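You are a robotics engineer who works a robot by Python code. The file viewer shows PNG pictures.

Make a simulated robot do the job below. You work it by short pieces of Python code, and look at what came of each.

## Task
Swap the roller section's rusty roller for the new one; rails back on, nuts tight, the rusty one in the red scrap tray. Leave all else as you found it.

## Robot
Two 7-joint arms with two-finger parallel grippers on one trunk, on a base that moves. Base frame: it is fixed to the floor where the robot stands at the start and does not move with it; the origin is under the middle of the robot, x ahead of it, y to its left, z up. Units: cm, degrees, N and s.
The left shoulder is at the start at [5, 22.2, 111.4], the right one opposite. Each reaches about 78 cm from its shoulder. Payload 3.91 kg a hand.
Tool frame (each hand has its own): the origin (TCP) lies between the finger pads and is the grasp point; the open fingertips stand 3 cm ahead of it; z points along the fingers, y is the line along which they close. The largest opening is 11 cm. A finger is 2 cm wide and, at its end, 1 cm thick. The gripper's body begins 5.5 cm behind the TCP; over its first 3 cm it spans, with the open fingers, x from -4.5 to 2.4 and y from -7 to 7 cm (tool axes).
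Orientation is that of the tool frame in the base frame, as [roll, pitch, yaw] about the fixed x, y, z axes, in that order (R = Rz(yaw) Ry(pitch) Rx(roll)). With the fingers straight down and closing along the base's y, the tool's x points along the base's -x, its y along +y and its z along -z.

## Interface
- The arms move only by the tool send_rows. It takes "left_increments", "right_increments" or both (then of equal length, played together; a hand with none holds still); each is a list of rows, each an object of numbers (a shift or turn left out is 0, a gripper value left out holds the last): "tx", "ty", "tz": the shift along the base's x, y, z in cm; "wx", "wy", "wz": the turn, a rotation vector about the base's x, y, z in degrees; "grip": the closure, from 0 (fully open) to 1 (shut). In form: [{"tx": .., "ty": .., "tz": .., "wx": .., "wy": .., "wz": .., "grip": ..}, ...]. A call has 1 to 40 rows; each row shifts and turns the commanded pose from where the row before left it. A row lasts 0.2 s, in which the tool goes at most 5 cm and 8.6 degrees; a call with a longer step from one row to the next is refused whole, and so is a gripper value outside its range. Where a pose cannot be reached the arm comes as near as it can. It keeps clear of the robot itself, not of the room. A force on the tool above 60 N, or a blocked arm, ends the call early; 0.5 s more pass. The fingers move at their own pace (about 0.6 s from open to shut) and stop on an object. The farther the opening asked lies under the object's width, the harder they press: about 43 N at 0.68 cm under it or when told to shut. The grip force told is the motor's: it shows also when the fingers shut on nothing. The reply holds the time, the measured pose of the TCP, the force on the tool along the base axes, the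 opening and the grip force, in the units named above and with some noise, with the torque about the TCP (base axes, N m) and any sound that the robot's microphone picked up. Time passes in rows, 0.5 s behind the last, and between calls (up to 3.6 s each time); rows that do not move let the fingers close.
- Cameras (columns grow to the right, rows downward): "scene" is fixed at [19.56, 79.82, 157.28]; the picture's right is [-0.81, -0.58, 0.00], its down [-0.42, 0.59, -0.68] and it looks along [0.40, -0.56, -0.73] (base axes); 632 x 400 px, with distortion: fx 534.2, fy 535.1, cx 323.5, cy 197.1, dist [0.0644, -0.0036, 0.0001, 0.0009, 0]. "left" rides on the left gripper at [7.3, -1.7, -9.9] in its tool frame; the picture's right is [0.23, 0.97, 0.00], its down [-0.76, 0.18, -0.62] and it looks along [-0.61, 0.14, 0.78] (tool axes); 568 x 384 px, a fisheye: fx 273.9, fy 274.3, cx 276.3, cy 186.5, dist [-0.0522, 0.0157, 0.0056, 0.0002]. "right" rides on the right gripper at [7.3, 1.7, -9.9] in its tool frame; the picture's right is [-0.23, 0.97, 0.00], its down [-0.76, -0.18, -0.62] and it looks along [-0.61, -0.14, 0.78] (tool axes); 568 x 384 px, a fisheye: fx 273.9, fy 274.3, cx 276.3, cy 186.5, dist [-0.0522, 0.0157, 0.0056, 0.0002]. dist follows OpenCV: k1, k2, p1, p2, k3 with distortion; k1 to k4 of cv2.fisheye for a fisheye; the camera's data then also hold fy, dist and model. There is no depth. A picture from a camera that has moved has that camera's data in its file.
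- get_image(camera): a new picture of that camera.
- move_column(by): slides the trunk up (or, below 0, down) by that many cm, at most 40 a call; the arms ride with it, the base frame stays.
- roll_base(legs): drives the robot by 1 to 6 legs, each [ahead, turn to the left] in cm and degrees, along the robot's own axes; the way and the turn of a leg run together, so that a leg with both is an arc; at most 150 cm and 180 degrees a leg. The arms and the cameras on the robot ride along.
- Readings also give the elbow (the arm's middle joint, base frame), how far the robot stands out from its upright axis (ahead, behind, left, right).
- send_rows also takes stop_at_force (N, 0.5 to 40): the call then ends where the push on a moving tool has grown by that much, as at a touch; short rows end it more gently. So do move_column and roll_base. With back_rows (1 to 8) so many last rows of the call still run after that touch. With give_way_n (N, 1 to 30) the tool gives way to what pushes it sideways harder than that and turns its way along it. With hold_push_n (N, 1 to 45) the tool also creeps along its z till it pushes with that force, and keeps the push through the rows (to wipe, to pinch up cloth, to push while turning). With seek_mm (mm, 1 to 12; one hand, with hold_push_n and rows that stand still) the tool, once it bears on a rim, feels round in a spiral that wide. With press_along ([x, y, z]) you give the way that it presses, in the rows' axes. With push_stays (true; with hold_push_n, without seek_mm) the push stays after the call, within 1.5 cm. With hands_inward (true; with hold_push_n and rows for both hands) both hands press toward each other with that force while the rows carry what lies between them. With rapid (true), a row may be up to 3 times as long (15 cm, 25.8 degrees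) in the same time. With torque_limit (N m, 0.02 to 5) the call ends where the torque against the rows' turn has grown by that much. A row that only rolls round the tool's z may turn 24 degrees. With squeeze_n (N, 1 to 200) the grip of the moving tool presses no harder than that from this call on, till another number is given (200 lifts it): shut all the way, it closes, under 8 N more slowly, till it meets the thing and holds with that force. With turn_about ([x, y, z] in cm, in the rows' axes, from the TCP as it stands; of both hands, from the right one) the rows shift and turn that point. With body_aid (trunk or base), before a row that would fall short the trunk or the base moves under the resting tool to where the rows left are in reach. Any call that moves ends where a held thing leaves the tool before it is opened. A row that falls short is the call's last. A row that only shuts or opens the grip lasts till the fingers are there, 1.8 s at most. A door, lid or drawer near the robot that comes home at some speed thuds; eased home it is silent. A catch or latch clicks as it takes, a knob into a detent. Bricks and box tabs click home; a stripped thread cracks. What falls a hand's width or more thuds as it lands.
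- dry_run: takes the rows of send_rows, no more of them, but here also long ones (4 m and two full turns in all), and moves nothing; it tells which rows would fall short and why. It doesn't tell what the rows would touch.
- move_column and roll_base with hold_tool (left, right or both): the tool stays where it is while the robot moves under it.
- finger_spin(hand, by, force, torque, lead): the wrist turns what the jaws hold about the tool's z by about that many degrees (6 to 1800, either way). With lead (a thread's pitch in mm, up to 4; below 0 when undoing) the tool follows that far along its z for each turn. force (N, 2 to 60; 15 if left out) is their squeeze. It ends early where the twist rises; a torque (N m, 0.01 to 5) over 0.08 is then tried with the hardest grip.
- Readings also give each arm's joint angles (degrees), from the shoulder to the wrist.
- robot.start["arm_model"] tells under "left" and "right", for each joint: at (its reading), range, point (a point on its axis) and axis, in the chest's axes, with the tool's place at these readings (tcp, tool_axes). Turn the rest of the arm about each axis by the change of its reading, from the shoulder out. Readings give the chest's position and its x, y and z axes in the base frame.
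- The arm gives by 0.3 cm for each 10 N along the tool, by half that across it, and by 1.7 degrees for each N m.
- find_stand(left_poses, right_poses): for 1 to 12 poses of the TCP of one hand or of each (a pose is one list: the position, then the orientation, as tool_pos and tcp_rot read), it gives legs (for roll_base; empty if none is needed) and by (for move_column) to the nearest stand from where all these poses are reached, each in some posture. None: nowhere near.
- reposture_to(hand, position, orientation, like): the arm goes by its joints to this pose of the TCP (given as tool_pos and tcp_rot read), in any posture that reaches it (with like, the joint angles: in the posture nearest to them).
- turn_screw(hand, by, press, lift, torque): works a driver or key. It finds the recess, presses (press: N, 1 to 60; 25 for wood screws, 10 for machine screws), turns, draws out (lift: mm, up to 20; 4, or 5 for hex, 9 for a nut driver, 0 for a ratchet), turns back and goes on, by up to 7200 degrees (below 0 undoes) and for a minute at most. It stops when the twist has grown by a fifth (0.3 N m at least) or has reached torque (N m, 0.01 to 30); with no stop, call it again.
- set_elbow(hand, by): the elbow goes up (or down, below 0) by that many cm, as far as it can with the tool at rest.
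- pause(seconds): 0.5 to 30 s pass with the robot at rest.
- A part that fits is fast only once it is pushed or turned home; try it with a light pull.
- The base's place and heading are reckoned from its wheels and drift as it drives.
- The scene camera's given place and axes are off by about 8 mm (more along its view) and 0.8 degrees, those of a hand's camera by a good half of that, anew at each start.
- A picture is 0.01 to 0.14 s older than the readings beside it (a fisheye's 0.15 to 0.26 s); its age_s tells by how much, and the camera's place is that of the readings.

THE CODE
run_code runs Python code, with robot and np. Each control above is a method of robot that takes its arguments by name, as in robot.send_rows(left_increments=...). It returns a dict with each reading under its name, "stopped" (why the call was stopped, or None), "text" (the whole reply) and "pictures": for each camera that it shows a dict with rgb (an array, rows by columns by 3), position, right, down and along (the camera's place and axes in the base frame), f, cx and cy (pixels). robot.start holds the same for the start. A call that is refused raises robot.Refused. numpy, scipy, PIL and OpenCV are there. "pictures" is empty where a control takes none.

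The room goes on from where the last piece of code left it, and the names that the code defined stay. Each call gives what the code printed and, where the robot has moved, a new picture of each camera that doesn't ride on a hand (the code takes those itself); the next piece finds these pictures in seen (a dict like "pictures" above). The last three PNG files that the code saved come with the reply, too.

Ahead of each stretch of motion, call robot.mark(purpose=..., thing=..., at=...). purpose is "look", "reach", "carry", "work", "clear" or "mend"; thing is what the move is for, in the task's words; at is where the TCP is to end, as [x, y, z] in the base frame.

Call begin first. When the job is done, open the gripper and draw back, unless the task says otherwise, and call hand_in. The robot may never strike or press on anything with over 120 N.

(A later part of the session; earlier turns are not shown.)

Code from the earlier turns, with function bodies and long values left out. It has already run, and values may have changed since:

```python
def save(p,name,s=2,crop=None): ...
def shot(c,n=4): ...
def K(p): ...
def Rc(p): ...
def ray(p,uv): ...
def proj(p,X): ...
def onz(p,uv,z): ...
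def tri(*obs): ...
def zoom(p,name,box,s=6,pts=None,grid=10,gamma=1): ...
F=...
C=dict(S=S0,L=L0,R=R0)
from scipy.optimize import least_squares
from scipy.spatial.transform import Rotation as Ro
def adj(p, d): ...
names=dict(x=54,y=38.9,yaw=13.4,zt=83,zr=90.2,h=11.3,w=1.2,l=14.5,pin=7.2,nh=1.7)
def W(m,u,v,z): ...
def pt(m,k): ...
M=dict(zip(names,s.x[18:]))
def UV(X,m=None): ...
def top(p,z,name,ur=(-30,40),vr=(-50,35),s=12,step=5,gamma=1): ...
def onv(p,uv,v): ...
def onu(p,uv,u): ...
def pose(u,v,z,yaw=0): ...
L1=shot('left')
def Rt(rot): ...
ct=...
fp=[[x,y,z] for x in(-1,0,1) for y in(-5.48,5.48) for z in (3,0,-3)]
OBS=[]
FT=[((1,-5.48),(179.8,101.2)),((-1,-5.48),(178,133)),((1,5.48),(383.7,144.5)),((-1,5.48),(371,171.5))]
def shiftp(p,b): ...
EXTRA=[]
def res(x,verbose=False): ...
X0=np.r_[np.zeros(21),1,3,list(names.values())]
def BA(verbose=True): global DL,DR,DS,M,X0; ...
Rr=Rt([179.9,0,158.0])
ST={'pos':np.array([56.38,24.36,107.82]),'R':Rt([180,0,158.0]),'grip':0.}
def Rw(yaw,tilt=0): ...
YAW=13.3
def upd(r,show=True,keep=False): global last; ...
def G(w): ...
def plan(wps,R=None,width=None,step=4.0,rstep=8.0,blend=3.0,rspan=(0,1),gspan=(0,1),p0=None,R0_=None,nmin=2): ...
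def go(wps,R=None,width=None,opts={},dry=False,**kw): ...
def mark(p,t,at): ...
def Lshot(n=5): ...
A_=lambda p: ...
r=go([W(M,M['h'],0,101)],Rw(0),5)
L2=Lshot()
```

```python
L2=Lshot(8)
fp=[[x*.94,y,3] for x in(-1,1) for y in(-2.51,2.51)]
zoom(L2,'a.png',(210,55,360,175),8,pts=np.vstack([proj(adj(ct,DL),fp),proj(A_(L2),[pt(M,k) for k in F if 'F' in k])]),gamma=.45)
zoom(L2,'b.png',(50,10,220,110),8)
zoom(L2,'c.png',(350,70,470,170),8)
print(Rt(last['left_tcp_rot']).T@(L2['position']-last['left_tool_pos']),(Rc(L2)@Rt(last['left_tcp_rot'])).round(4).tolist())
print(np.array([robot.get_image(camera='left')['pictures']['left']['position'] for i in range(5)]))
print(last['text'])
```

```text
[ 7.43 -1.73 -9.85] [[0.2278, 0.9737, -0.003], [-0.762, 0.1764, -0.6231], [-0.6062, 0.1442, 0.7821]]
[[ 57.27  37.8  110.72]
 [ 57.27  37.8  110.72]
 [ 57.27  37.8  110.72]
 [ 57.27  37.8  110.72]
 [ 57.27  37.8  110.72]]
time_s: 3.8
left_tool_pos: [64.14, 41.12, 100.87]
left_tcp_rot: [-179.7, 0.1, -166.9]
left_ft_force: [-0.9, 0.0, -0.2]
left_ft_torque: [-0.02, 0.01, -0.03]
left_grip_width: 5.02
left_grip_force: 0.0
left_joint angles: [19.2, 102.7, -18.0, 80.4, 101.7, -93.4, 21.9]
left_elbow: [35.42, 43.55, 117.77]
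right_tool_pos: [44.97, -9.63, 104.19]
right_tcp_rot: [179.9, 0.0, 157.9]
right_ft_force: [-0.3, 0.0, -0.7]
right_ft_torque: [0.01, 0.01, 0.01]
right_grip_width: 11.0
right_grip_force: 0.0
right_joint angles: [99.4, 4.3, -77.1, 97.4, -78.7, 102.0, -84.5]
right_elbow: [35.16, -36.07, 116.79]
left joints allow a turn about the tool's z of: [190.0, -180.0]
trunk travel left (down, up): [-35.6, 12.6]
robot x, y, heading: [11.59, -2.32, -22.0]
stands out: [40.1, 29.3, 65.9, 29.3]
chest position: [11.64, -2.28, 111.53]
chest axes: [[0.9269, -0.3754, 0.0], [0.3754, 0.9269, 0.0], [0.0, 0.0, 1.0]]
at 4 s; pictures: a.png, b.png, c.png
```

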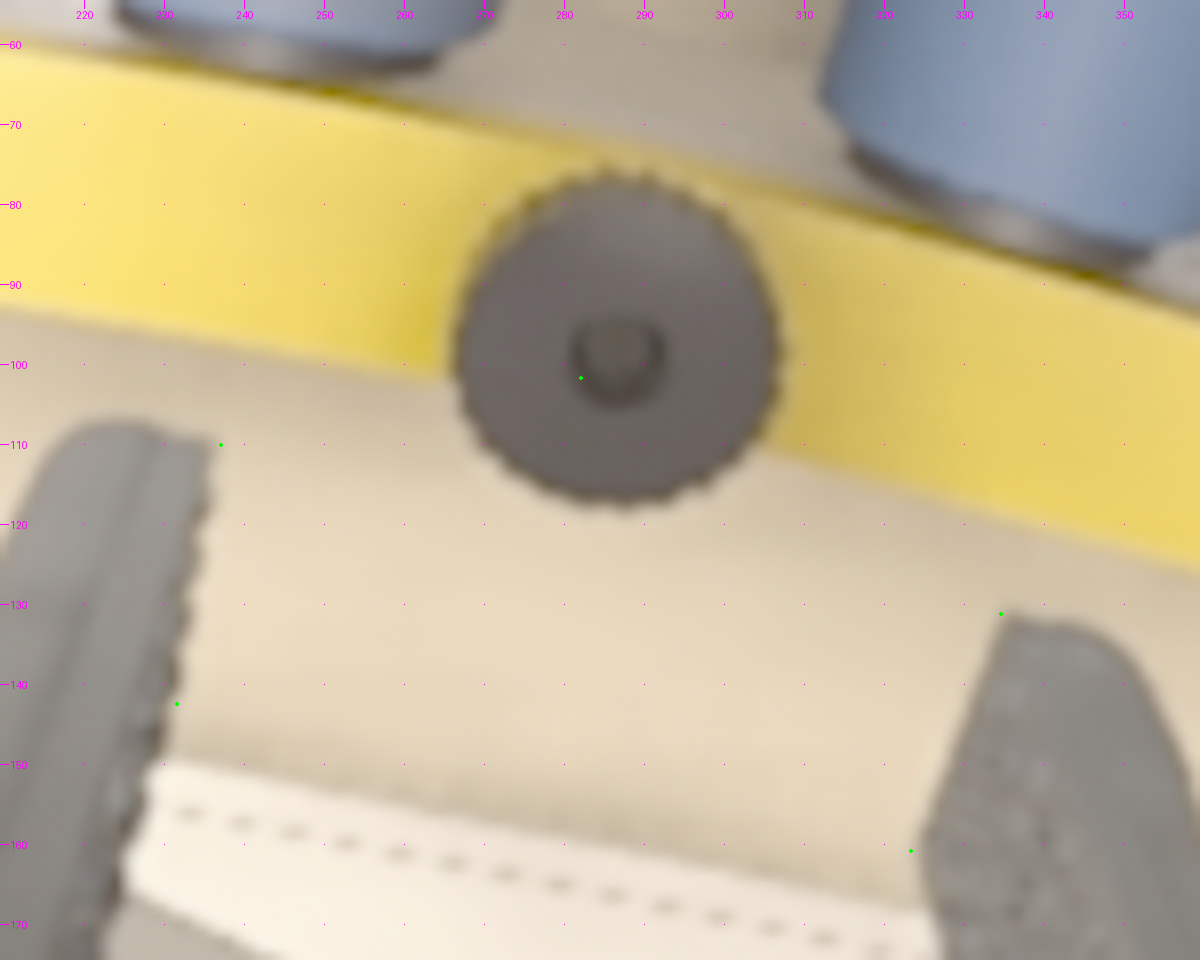

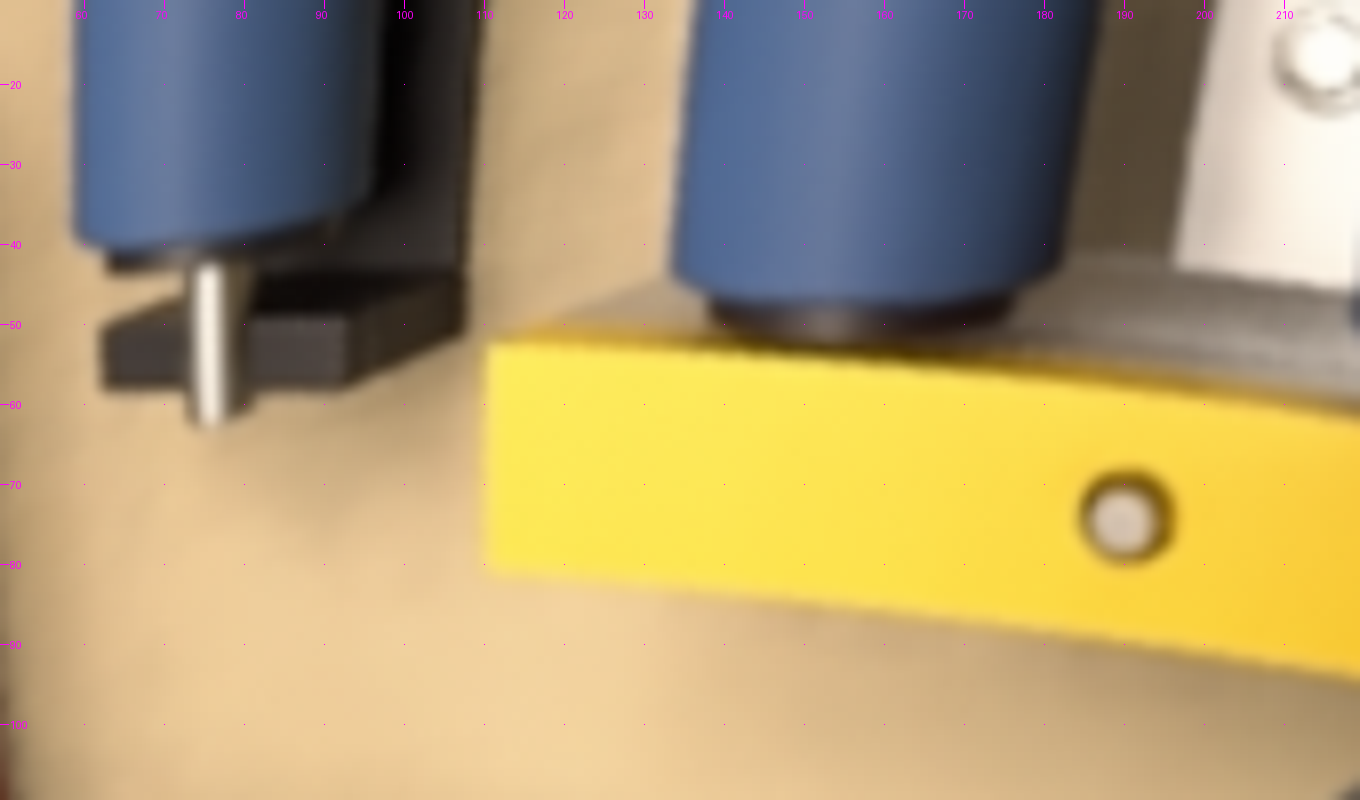

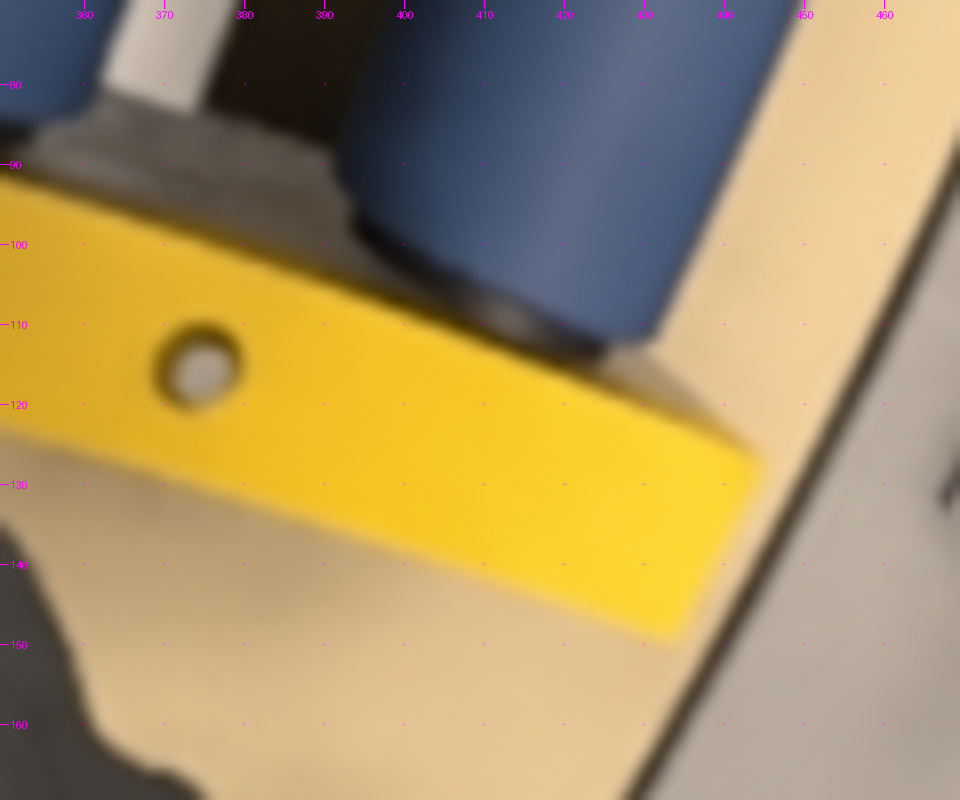

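```python
OBS.append(('L',L2,False,{'rF-near':(110.3,52.5),'rF-far':(110,81.2),'pinF-':(190.3,74.1),'pinF+':(374.2,115.2),'nutF':(286.6,99.3),'rF+near':(444.6,126.8),'rF+far':(434,150.4)}))
FT=FT[:4]+[((1,-2.51),(236.0,109.5)),((1,2.51),(335.5,130.8)),((-1,2.51),(324.4,160.5))]
NM=len(names)
def res(x,verbose=False):
    m=dict(zip(names,x[24:24+NM])); D={c:x[6*i:6*i+6] for i,c in enumerate('SLR')}; V=x[24+NM:].reshape(-1,6)
    r=[x[:6]/np.array([.6,.6,.9,.6,.6,.6]),x[6:18]/0.4,x[18:21]/[.3,.3,.5],[(x[21]-1)/.05,(x[22]-3)/.05,x[23]/.1],(V/[.06,.06,.06,.1,.1,.1]).ravel()]
    for (c,p,pre,fs),dv in zip(OBS,V):
        q=adj(shiftp(p,x[18:21]) if pre else p,D[c]+dv)
        e=proj(q,[pt(m,k) for k in fs])-np.array(list(fs.values()))
        if verbose: print(c,dv,'rms',np.sqrt((e**2).mean()).round(2),{k:tuple(float(t) for t in v.round(1)) for k,v in zip(fs,e) if abs(v).max()>.7})
        r.append(e.ravel()/0.5)
    e=proj(adj(ct,D['L']),[[a[0]*x[21],a[1]+np.sign(a[1])*x[23],x[22]] for a,_ in FT])-np.array([b for _,b in FT])
    if verbose: print('tips',e.ravel())
    r.append(e.ravel()/0.4)
    for f in EXTRA: r.append(np.atleast_1d(f(m)))
    return np.concatenate(r)
ct['position']=np.array([7.31,-1.71,-9.87])
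def BA(verbose=True):
    global M,DL,DS,DR,XB
    s=least_squares(res,np.r_[np.zeros(21),1,3,0,list(M.values()),np.zeros(6*len(OBS))]); XB=s.x
    sd=np.sqrt(np.diag(np.linalg.inv(s.jac.T@s.jac)))
    M=dict(zip(names,s.x[24:24+NM])); DS,DL,DR=s.x[:18].reshape(3,6)
    res(s.x,verbose); print({k:round(float(v),2) for k,v in M.items()},sd[24:24+NM]); print(s.x[:18].reshape(3,6),s.x[18:24])
BA()
print(pt(M,'nutF'),onz(A_(L2),(286.6,99.3),M['zr']+M['nh']))
def fitcyl(obs,g):
    def f(x):
        o=[]
        for p,uv in obs:
            a,d=ray(p,uv); A=UV(a); D=(UV(a+d)-A)[1:]; D/=np.linalg.norm(D); q=x[:2]-A[1:]
            o.append(abs(q[0]*D[1]-q[1]*D[0])-x[2])
        return o
    s=least_squares(f,g); return s.x,s.fun
print('rusty',fitcyl([(A_(L2),(219.3,48)),(A_(L2),(272.3,56)),(A_(L1),(382.3,108)),(A_(L1),(415.5,110))],[-3.5,90,2]))
print('r4',fitcyl([(A_(L2),(133.4,42)),(A_(L2),(182.3,42)),(A_(L1),(326.5,128)),(A_(L1),(360,125))],[-10.5,90,2]))
print('r2',fitcyl([(A_(L2),(311.7,66)),(A_(L2),(361,83)),(A_(L1),(433.7,96)),(A_(L1),(464.2,98))],[3.5,90,2]))
print('roller end',UV(onz(A_(L2),(133.4,43),90)),UV(onz(A_(L2),(311.7,67),90)),'nut dia',np.linalg.norm(onz(A_(L2),(266,97),92.9)-onz(A_(L2),(307.3,102),92.9)))
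```

```text
S [-0.   -0.01 -0.    0.    0.02  0.02] rms 0.4 {'pinF+': (0.5, 0.8), 'rN+far': (-0.3, -0.9)}
L [-0.    0.03 -0.02 -0.03  0.    0.02] rms 0.26 {}
R [ 0.   -0.   -0.02  0.02  0.02 -0.  ] rms 0.44 {'bot+near': (1.1, -0.2)}
L [ 0.03 -0.07  0.    0.08  0.03 -0.05] rms 0.22 {}
L [-0.06  0.01  0.03 -0.01 -0.02 -0.07] rms 0.31 {}
tips [ 0.06 -0.53 -0.14 -0.13  0.05 -0.09 -0.26 -0.14  0.19  0.2   0.09  0.48 -0.06  0.28]
{'x': 52.84, 'y': 38.63, 'yaw': 13.1, 'zt': 84.73, 'zr': 91.65, 'h': 11.01, 'w': 1.21, 'l': 14.07, 'pin': 7.05, 'nh': 1.7} [0.08 0.07 0.13 0.2  0.15 0.06 0.02 0.07 0.04 0.04]
[[-0.06 -0.83 -0.53  0.13  0.66  0.63]
 [-0.26  0.5   0.75  0.21 -0.29 -0.05]
 [ 0.12 -0.17 -0.84  0.34  0.33 -0.05]] [-0.14  0.13 -0.02  0.95  3.01  0.1 ]
[63.56 41.12 93.36] [63.51 41.19 93.36]
rusty (array([-3.45, 89.57,  2.02]), array([ 0.02,  0.02, -0.02, -0.02]))
r4 (array([-10.6 ,  89.79,   1.96]), array([ 0.05,  0.05, -0.04, -0.05]))
r2 (array([ 3.73, 89.72,  2.03]), array([-0., -0.,  0.,  0.]))
roller end [  9.24 -12.76  90.  ] [ 9.05  1.65 90.  ] nut dia 2.8175827423450994
at 4 s; pictures: none, as the robot has not moved
```

```python
YAW=13.1
mark('reach','far nut',[63.53,41.16,95.4])
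r=go([[63.53,41.16,95.55]],Rw(0),step=2)
L3=Lshot(8)
def toolof(p):
    R=Rc(p).T@Rc(ct); return p['position']-R@ct['position'],R
print(toolof(L3)[0],r['left_tool_pos'])
zoom(L3,'a.png',(50,50,490,230),3,pts=proj(A_(L3),[pt(M,k) for k in F if 'F' in k]))
zoom(L3,'b.png',(210,75,360,195),8,pts=proj(A_(L3),[pt(M,k) for k in F if 'F' in k]),gamma=.45)
```

```text
t 5.0 uvz [11.09  0.15 95.49] cmd [10.98  0.04 95.55] rot [-179.8, 0.1, -167.0] F [0.38 0.73 0.4 ] T [-0.01, 0.01, 0.02] w 5.02 0.1 
   j [22.8, 103.3, -31.8, 84.0, 103.2, -83.0, 22.1] elb [-16.46   9.28 117.44] stop None
    ["left joints allow a turn about the tool's z of: [190.0, -150.0]"]
[63.53 41.17 95.45] [63.61, 41.29, 95.49]
at 5 s; pictures: scene, a.png, b.png
```

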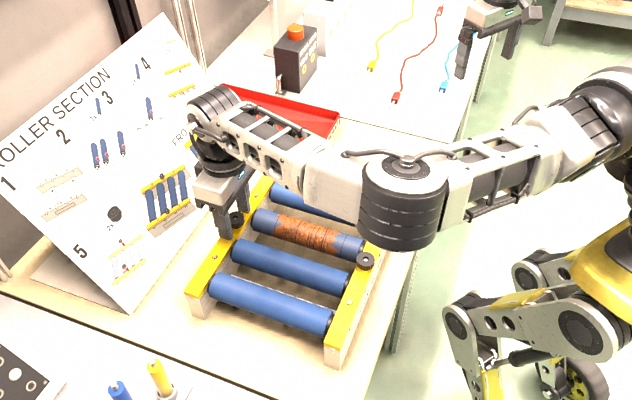

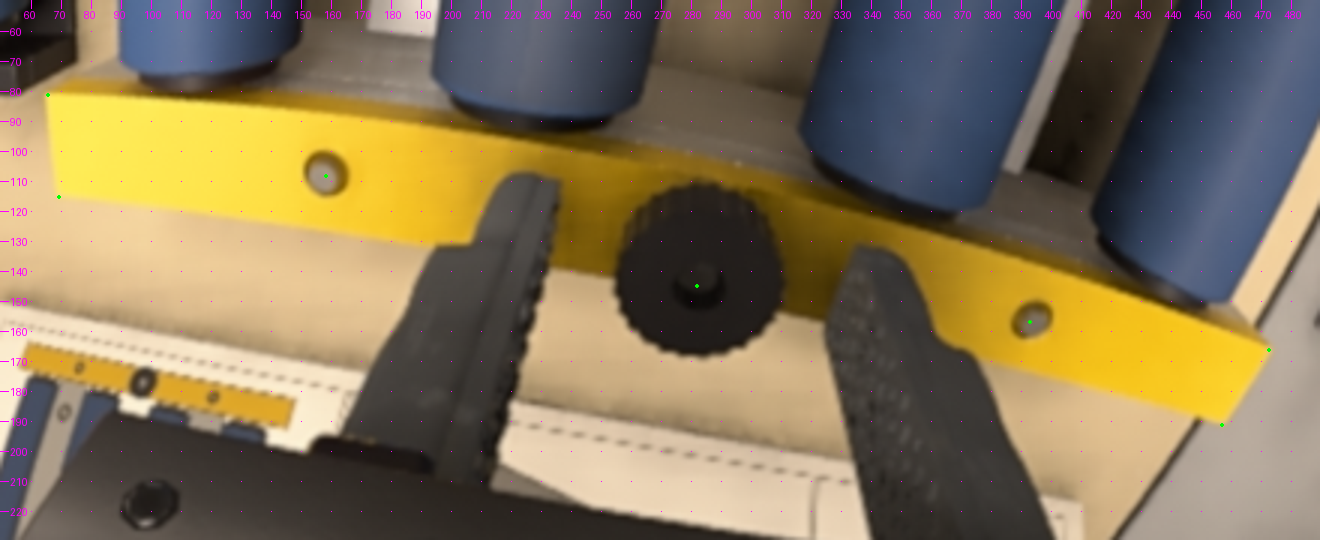

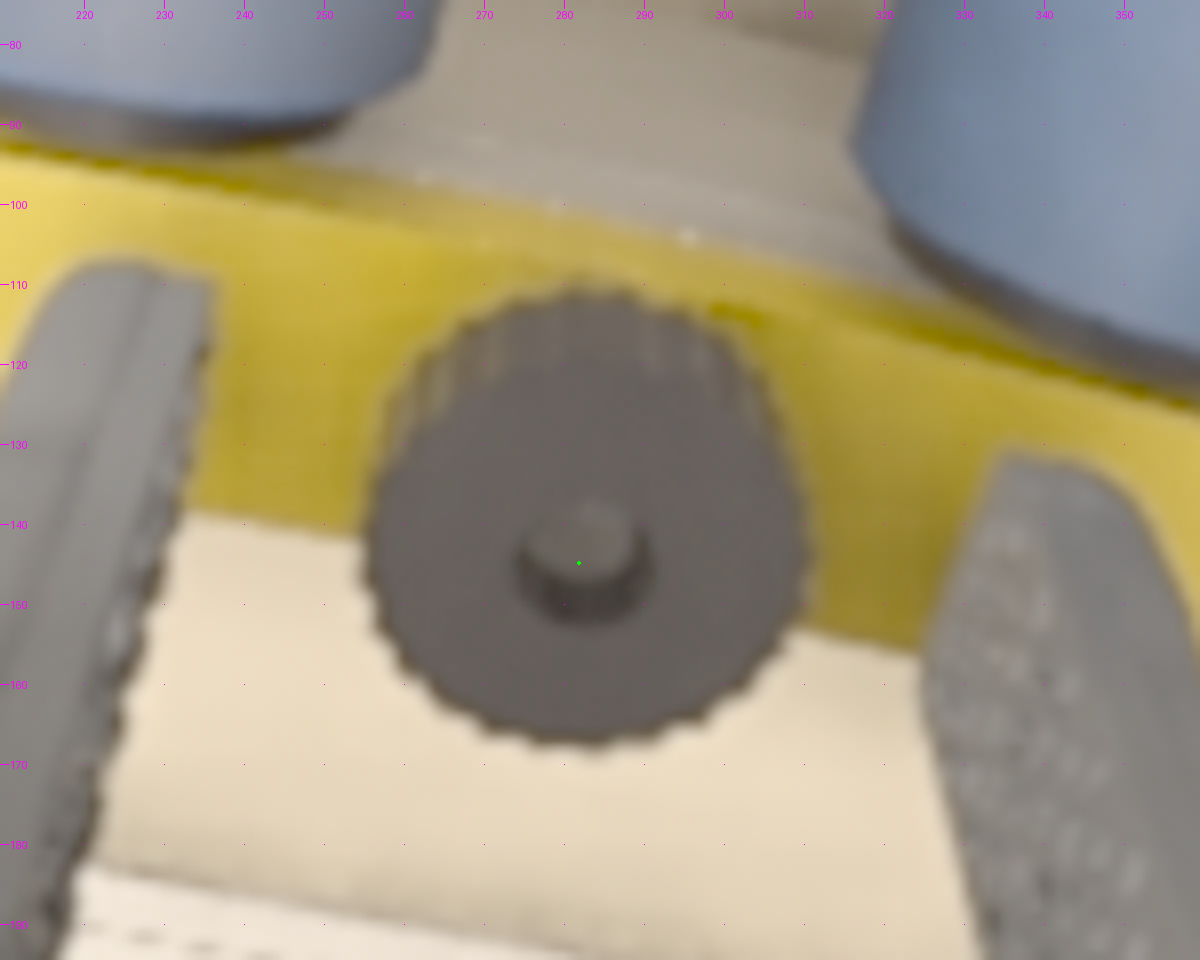

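```python
OBS.append(('L',L3,False,{'rF-near':(65,81),'rF-far':(68.7,114.7),'pinF-':(158.2,107.3),'pinF+':(393.6,156),'nutF':(282.6,144.8),'rF+near':(473,165.5),'rF+far':(457,191)}))
BA(False)
NF=onz(A_(L3),(282.6,144.8),M['zr']+M['nh']); print(NF,pt(M,'nutF'))
mark('work','far nut',[NF[0],NF[1],96.5])
r=go([[NF[0],NF[1],95.35]],Rw(0),3.7)
r=robot.finger_spin(hand='left',by=-720,force=20,torque=1.0,lead=-1.25); upd(r)
L4=Lshot(6); print(toolof(L4)[0])
zoom(L4,'a.png',(50,0,490,260),3,pts=proj(A_(L4),[pt(M,k) for k in F if 'F' in k]))
zoom(L4,'b.png',(210,75,360,195),8,pts=proj(A_(L4),[pt(M,k) for k in F if 'F' in k]),gamma=.45)
```

```text
{'x': 52.82, 'y': 38.63, 'yaw': 13.11, 'zt': 84.77, 'zr': 91.68, 'h': 11.0, 'w': 1.21, 'l': 14.06, 'pin': 7.05, 'nh': 1.72} [0.07 0.05 0.12 0.17 0.13 0.06 0.01 0.06 0.04 0.04]
[[-0.04 -0.84 -0.51  0.13  0.66  0.62]
 [-0.28  0.5   0.75  0.2  -0.22 -0.04]
 [ 0.15 -0.18 -0.87  0.34  0.33 -0.05]] [-0.13  0.1  -0.    0.95  3.01  0.1 ]
[63.52 41.14 93.4 ] [63.53 41.13 93.4 ]
t 5.6 uvz [11.35  0.06 95.34] cmd [10.99  0.01 95.35] rot [-179.8, 0.1, -167.0] F [-0.46 -0.2  -0.5 ] T [0.0, 0.01, -0.01] w 3.74 0.2 
   j [22.7, 102.9, -31.6, 83.9, 102.9, -83.0, 22.3] elb [-16.03   9.03 117.07] stop None
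    ["left joints allow a turn about the tool's z of: [190.0, -150.0]"]
t 36.2 uvz [11.   -0.14 95.83] cmd [11.   -0.14 95.83] rot [-179.8, 0.2, -167.5] F [-0.31 -0.03  0.9 ] T [0.06, 0.02, 0.01] w 4.2 0.1 
   j [31.6, 100.7, -36.1, 84.0, 99.6, -86.8, 22.4] elb [-16.32   9.28 116.03] stop None
    ['fingers rolled: -720.0', 'strokes: 6']
[63.57 41.03 95.82]
at 36 s; pictures: scene, a.png, b.png
```

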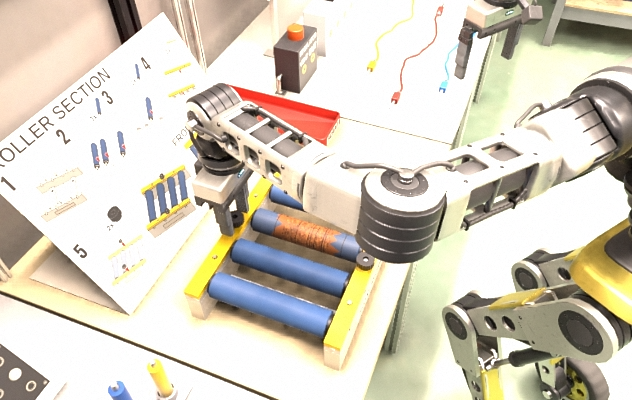

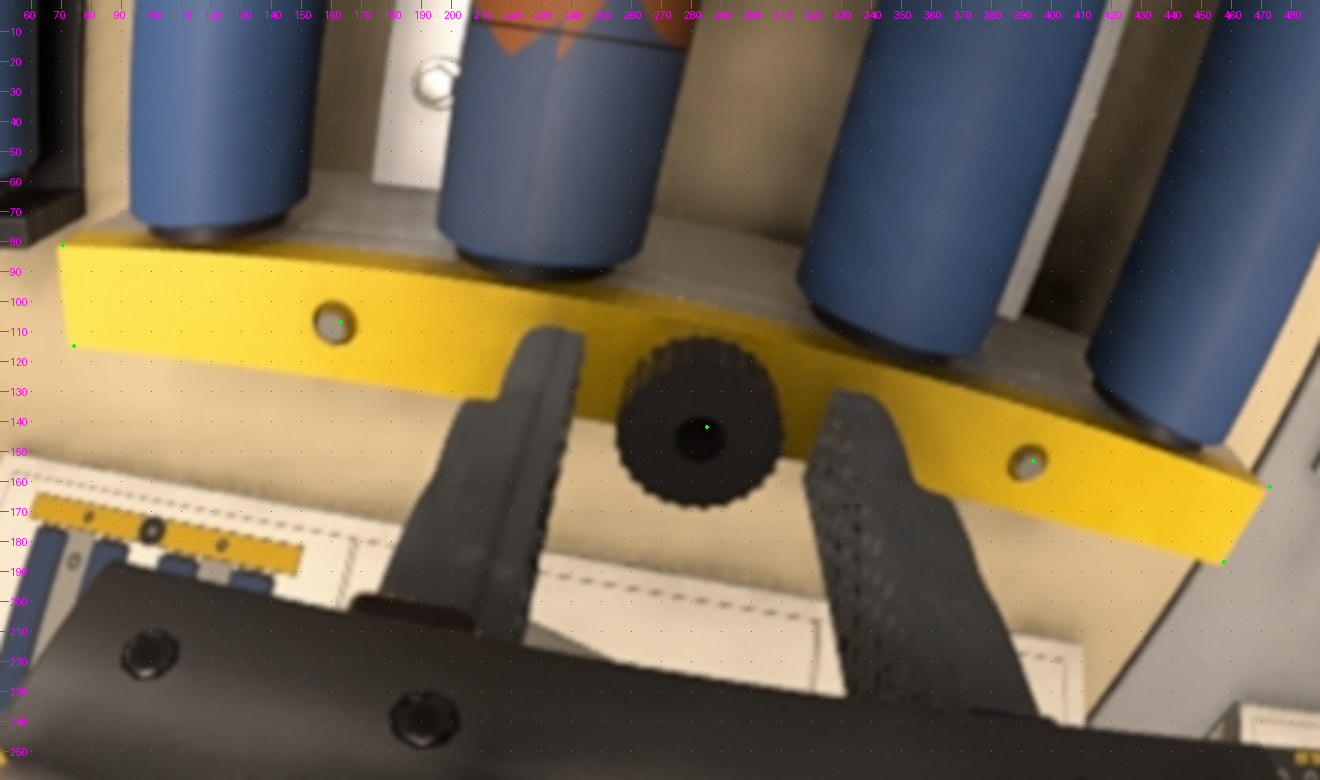

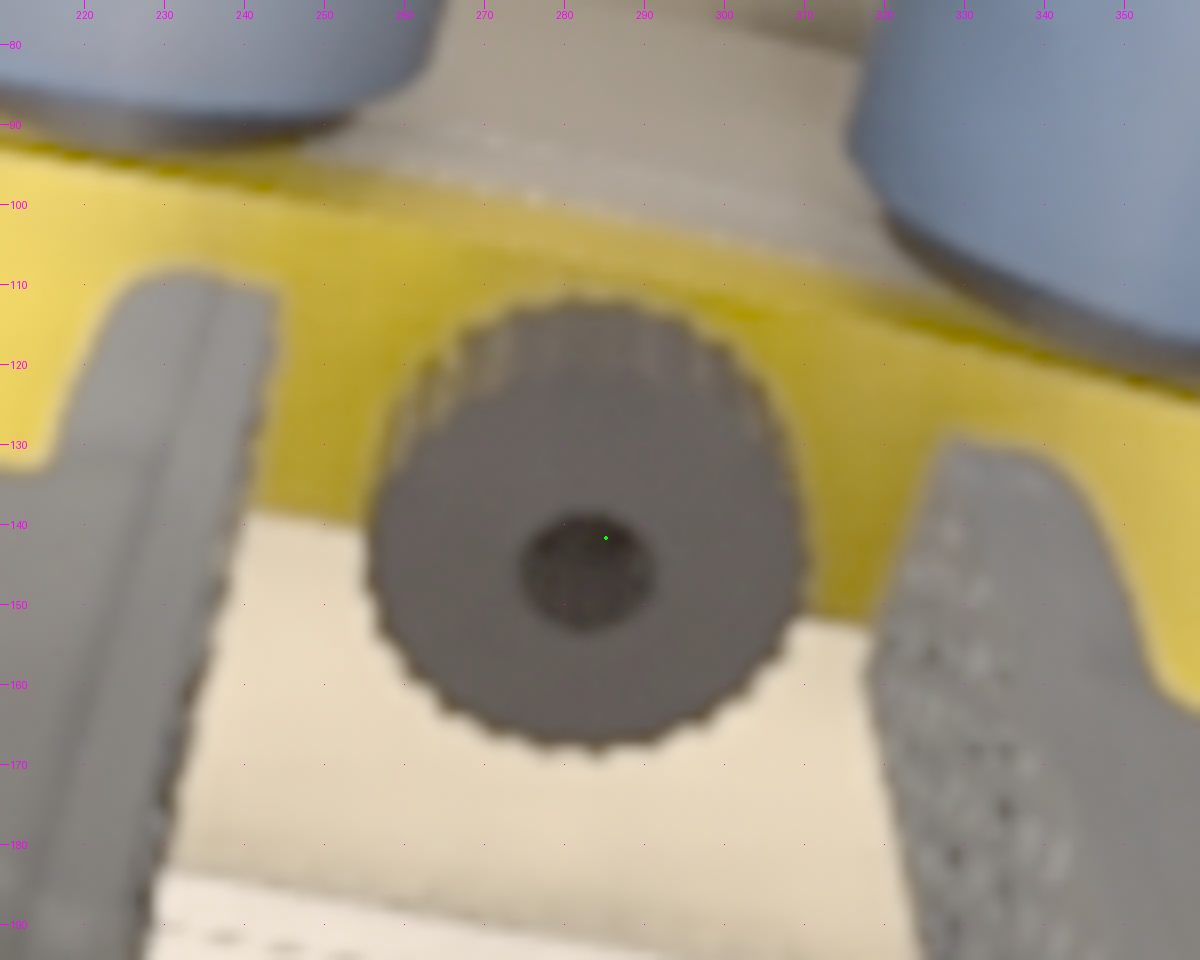

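```python
r=robot.finger_spin(hand='left',by=-1800,force=15,lead=-2.0); upd(r)
L5=Lshot(6); print(toolof(L5)[0],r['chest position'])
zoom(L5,'a.png',(50,0,490,260),3,pts=proj(A_(L5),[pt(M,k) for k in F if 'F' in k]))
zoom(L5,'b.png',(210,75,360,195),8,pts=proj(A_(L5),[pt(M,k) for k in F if 'F' in k]),gamma=.45)
```

```text
t 71.3 uvz [11.   -0.08 96.6 ] cmd [11.   -0.08 96.6 ] rot [-179.7, -0.1, -36.9] F [-0.21 -0.46 -0.4 ] T [-0.05, 0.02, 0.01] w 2.71 12.6 
   j [28.4, 102.0, -33.1, 84.4, 100.7, -86.7, 153.1] elb [-16.56   9.37 116.84] stop it has come off its thread and is still held
    ['fingers rolled: -850.0', 'strokes: 6', 'stopped: it has come off its thread and is still held']
[63.54 40.99 96.62] [11.64, -2.28, 111.53]
at 71 s; pictures: scene, a.png, b.png
```

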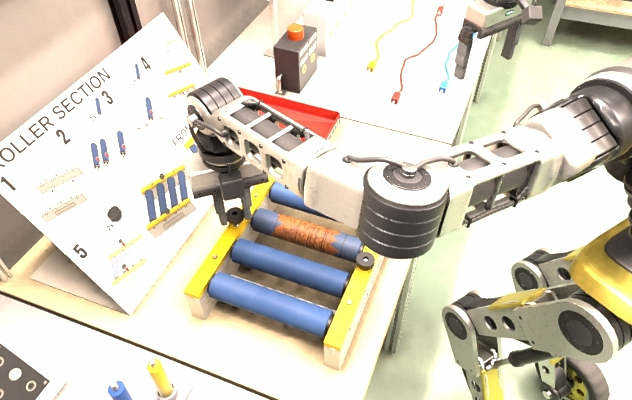

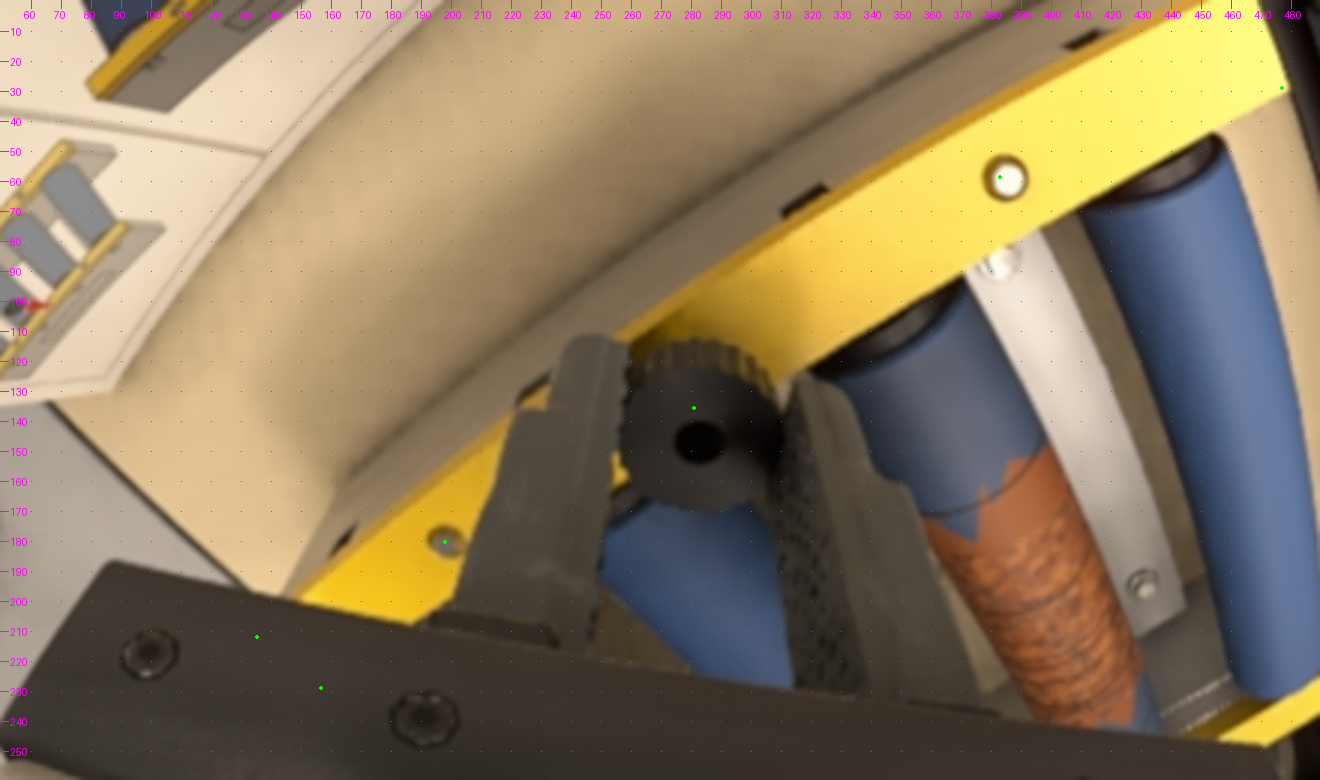

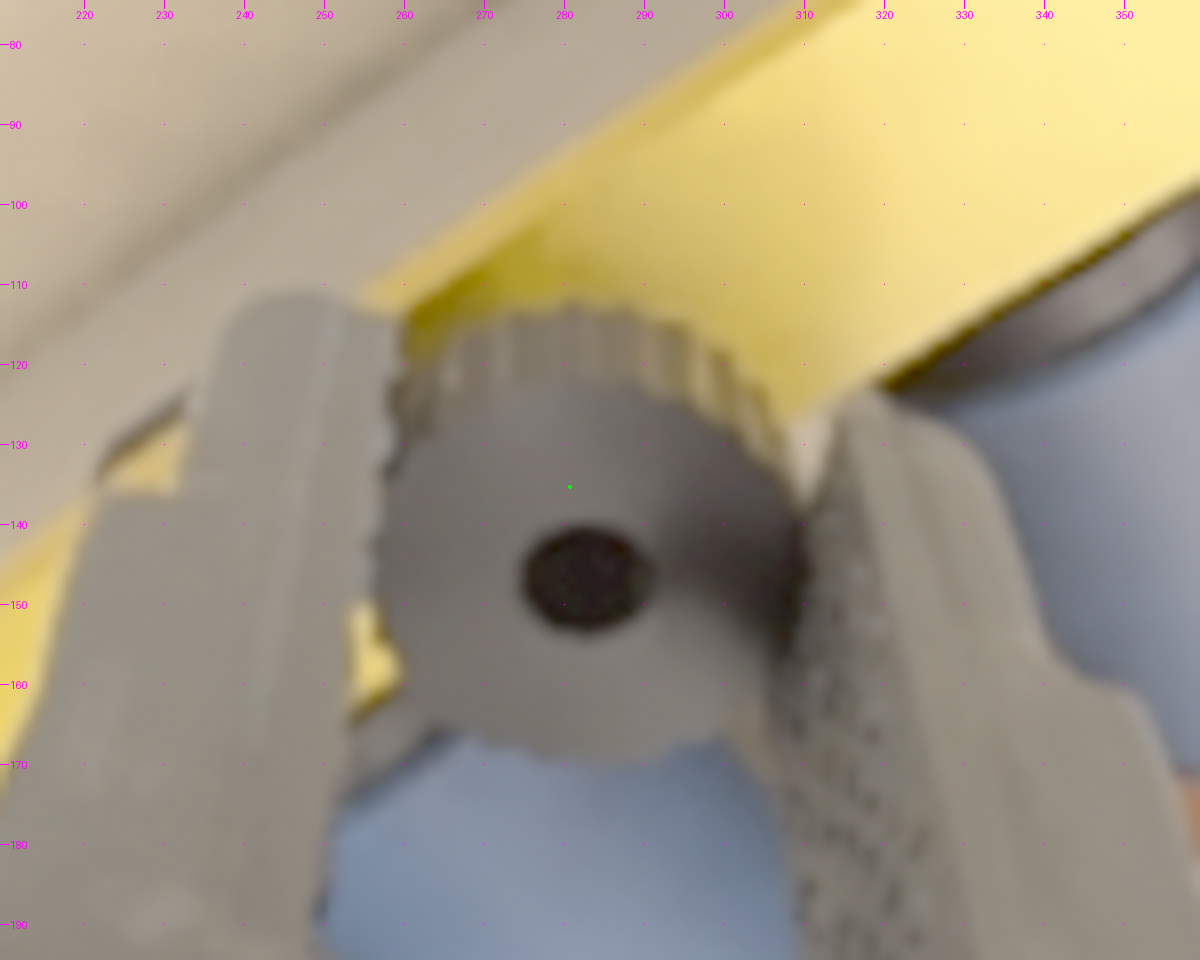

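```python
OBS.append(('L',L5,False,{'pinF-':(384.8,58.7),'pinF+':(198.2,180.2),'rF-near':(479.2,30.2)}))
BA(False)
def down(dz,f=2.5,step=0.1,extra=None,**o):
    n=int(np.ceil(dz/step)); rows=[{'tz':-dz/n} for _ in range(n)]
    r=robot.send_rows(left_increments=rows,stop_at_force=f,**o)
    if r['stopped'] is None: ST['pos']=ST['pos']-[0,0,dz]
    upd(r,keep=r['stopped'] is None); return r
PF=W(M,1.5,-32,89.3)
mark('carry','far nut',PF-[0,0,.7])
p=ST['pos']
wps=[p+[0,0,5],PF+[0,0,11],PF]
go(wps,Rw(20),rspan=(.07,.9),blend=3,dry=True)
r=go(wps,Rw(20),rspan=(.07,.9),blend=3)
r=down(1.4,2.5)
L6=Lshot(6); print(toolof(L6)[0]); save(L6,'a.png',2); zoom(shot('right'),'b.png',(330,0,568,200),4)
```

```text
{'x': 52.83, 'y': 38.61, 'yaw': 13.07, 'zt': 84.85, 'zr': 91.75, 'h': 10.98, 'w': 1.21, 'l': 14.03, 'pin': 7.04, 'nh': 1.72} [0.06 0.04 0.12 0.13 0.09 0.05 0.01 0.05 0.03 0.03]
[[-0.06 -0.88 -0.38  0.13  0.67  0.65]
 [-0.28  0.47  0.74  0.06 -0.23 -0.06]
 [ 0.22 -0.16 -0.87  0.34  0.33 -0.04]] [-0.12  0.11 -0.04  0.95  3.01  0.1 ]
19 every row is in reach
t 75.4 uvz [  1.33 -31.9   89.17] cmd [  1.5 -32.   89.3] rot [-179.9, 0.0, -146.9] F [-0.1  -1.31 -0.1 ] T [-0.01, -0.05, 0.0] w 2.69 41.4 
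   j [70.0, 59.8, -71.0, 107.3, 81.0, -94.4, 100.5] elb [ -5.34  -3.85 106.33] stop None
    ["left joints allow a turn about the tool's z of: [270.0, -70.0]"]
t 77.7 uvz [  1.43 -31.96  88.57] cmd [  1.43 -31.96  88.57] rot [-180.0, 0.0, -147.0] F [-0.36 -0.22 -0.1 ] T [0.0, 0.01, -0.02] w 2.69 41.8 
   j [69.3, 59.9, -71.2, 107.0, 80.4, -93.6, 100.3] elb [ -5.49  -3.92 106.03] stop stopped in row 9 (left hand): the force on the tool changed by as much as was asked; the commanded pose now lies on the row's line, as far along as the tool got
    ["left joints allow a turn about the tool's z of: [270.0, -70.0]", "stopped in row 9 (left hand): the force on the tool changed by as much as was asked; the commanded pose now lies on the row's line, as far along as the tool got"]
[61.42  7.65 88.69]
at 78 s; pictures: scene, a.png, b.png
```

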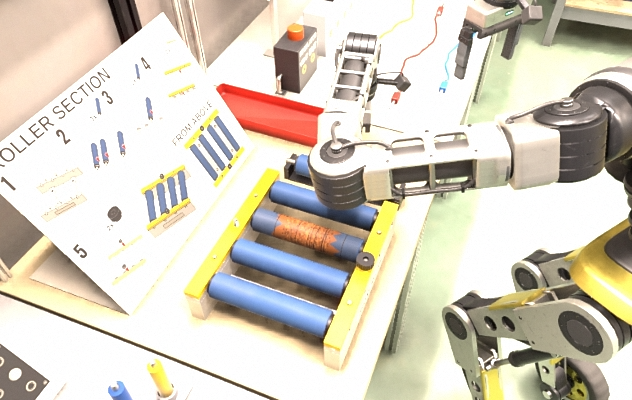

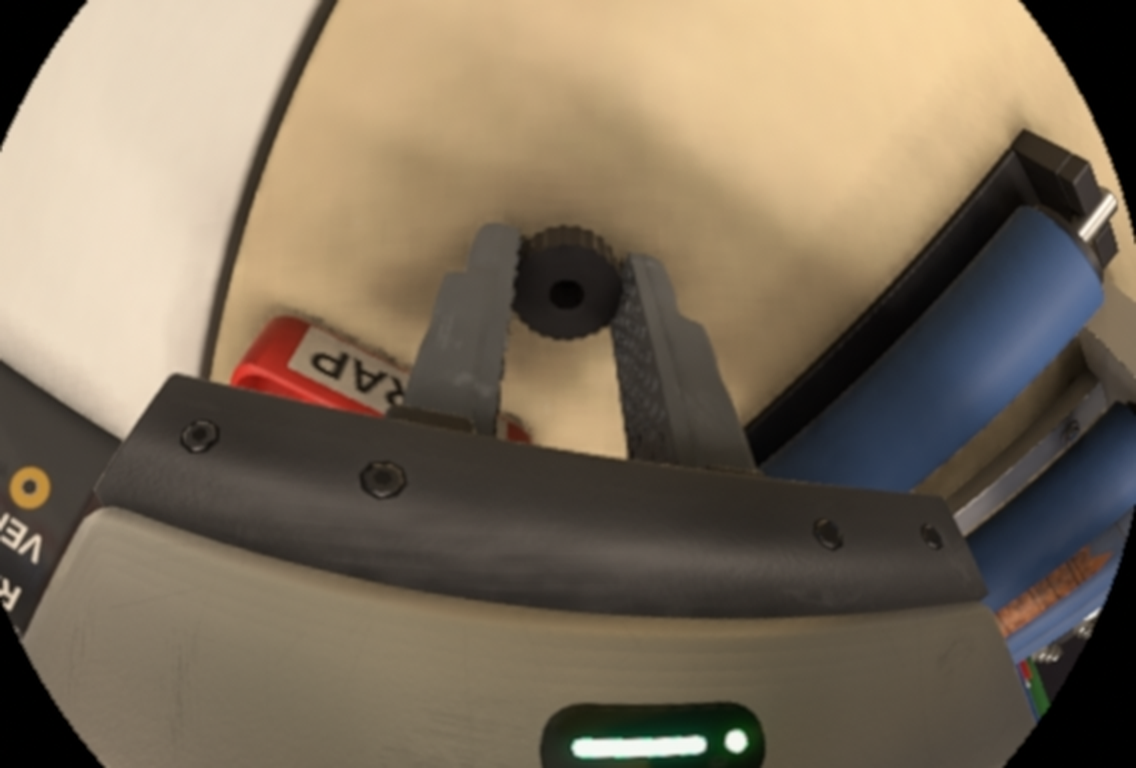

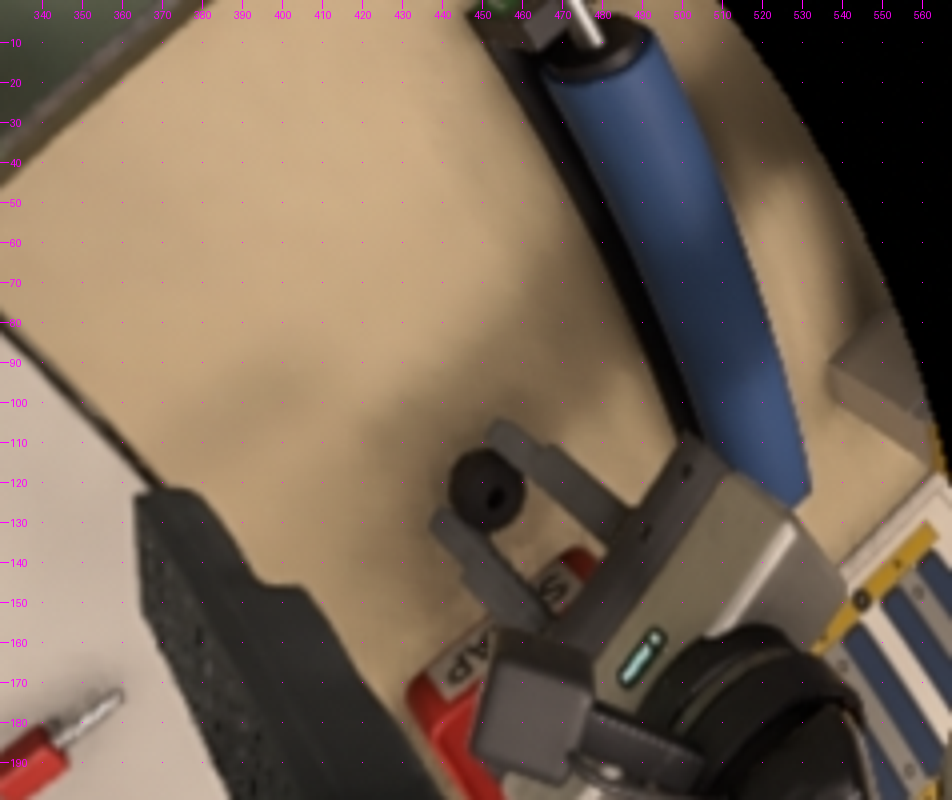

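```python
NUTF_SET=toolof(L6)[0]
def grip(w,n=1,**o):
    r=robot.send_rows(left_increments=[{'grip':G(w)}]*n,**o); ST['grip']=G(w); upd(r,keep=True); return r
ST['pos']=toolof(L6)[0]; ST['R']=Rw(20)
mark('clear','far nut',ST['pos']+[0,0,10])
grip(4.8)
NN=pt(M,'nutN')
mark('reach','near nut',[NN[0],NN[1],95.35])
wps=[ST['pos']+[0,0,11],[NN[0],NN[1],101],[NN[0],NN[1],97.8]]
go(wps,Rw(-20),rspan=(.1,.9),dry=True)
r=go(wps,Rw(-20),rspan=(.1,.9))
L7=Lshot(6); print(toolof(L7)[0],ST['pos'])
KN=[k for k in F if 'N' in k]
zoom(L7,'a.png',(50,0,530,260),3,pts=proj(A_(L7),[pt(M,k) for k in KN]))
zoom(L7,'b.png',(210,65,360,185),8,pts=proj(A_(L7),[pt(M,k) for k in KN]),gamma=.45)
zoom(shot('right'),'c.png',(330,0,568,200),4)
```

```text
t 78.2 uvz [  1.43 -31.96  88.57] cmd [  1.36 -32.1   88.69] rot [-180.0, 0.0, -147.0] F [-0.23 -0.97  0.3 ] T [-0.03, 0.0, 0.01] w 4.76 0.1 
   j [69.3, 59.9, -71.2, 107.0, 80.4, -93.6, 100.3] elb [ -5.49  -3.92 106.03] stop None
    ["left joints allow a turn about the tool's z of: [270.0, -70.0]"]
14 every row is in reach
t 81.4 uvz [-10.81   0.03  97.77] cmd [-10.98   0.    97.8 ] rot [-179.8, 0.1, 173.3] F [-0.46  0.21  0.6 ] T [-0.01, -0.01, -0.03] w 4.76 0.1 
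   j [82.3, 135.8, -74.6, 133.0, 101.0, -93.4, 13.6] elb [-36.26  14.16 114.38] stop None
    ["left joints allow a turn about the tool's z of: [180.0, -160.0]"]
[42.22 36.08 97.71] [42.14 36.13 97.8 ]
at 81 s; pictures: scene, a.png, b.png, c.png
```

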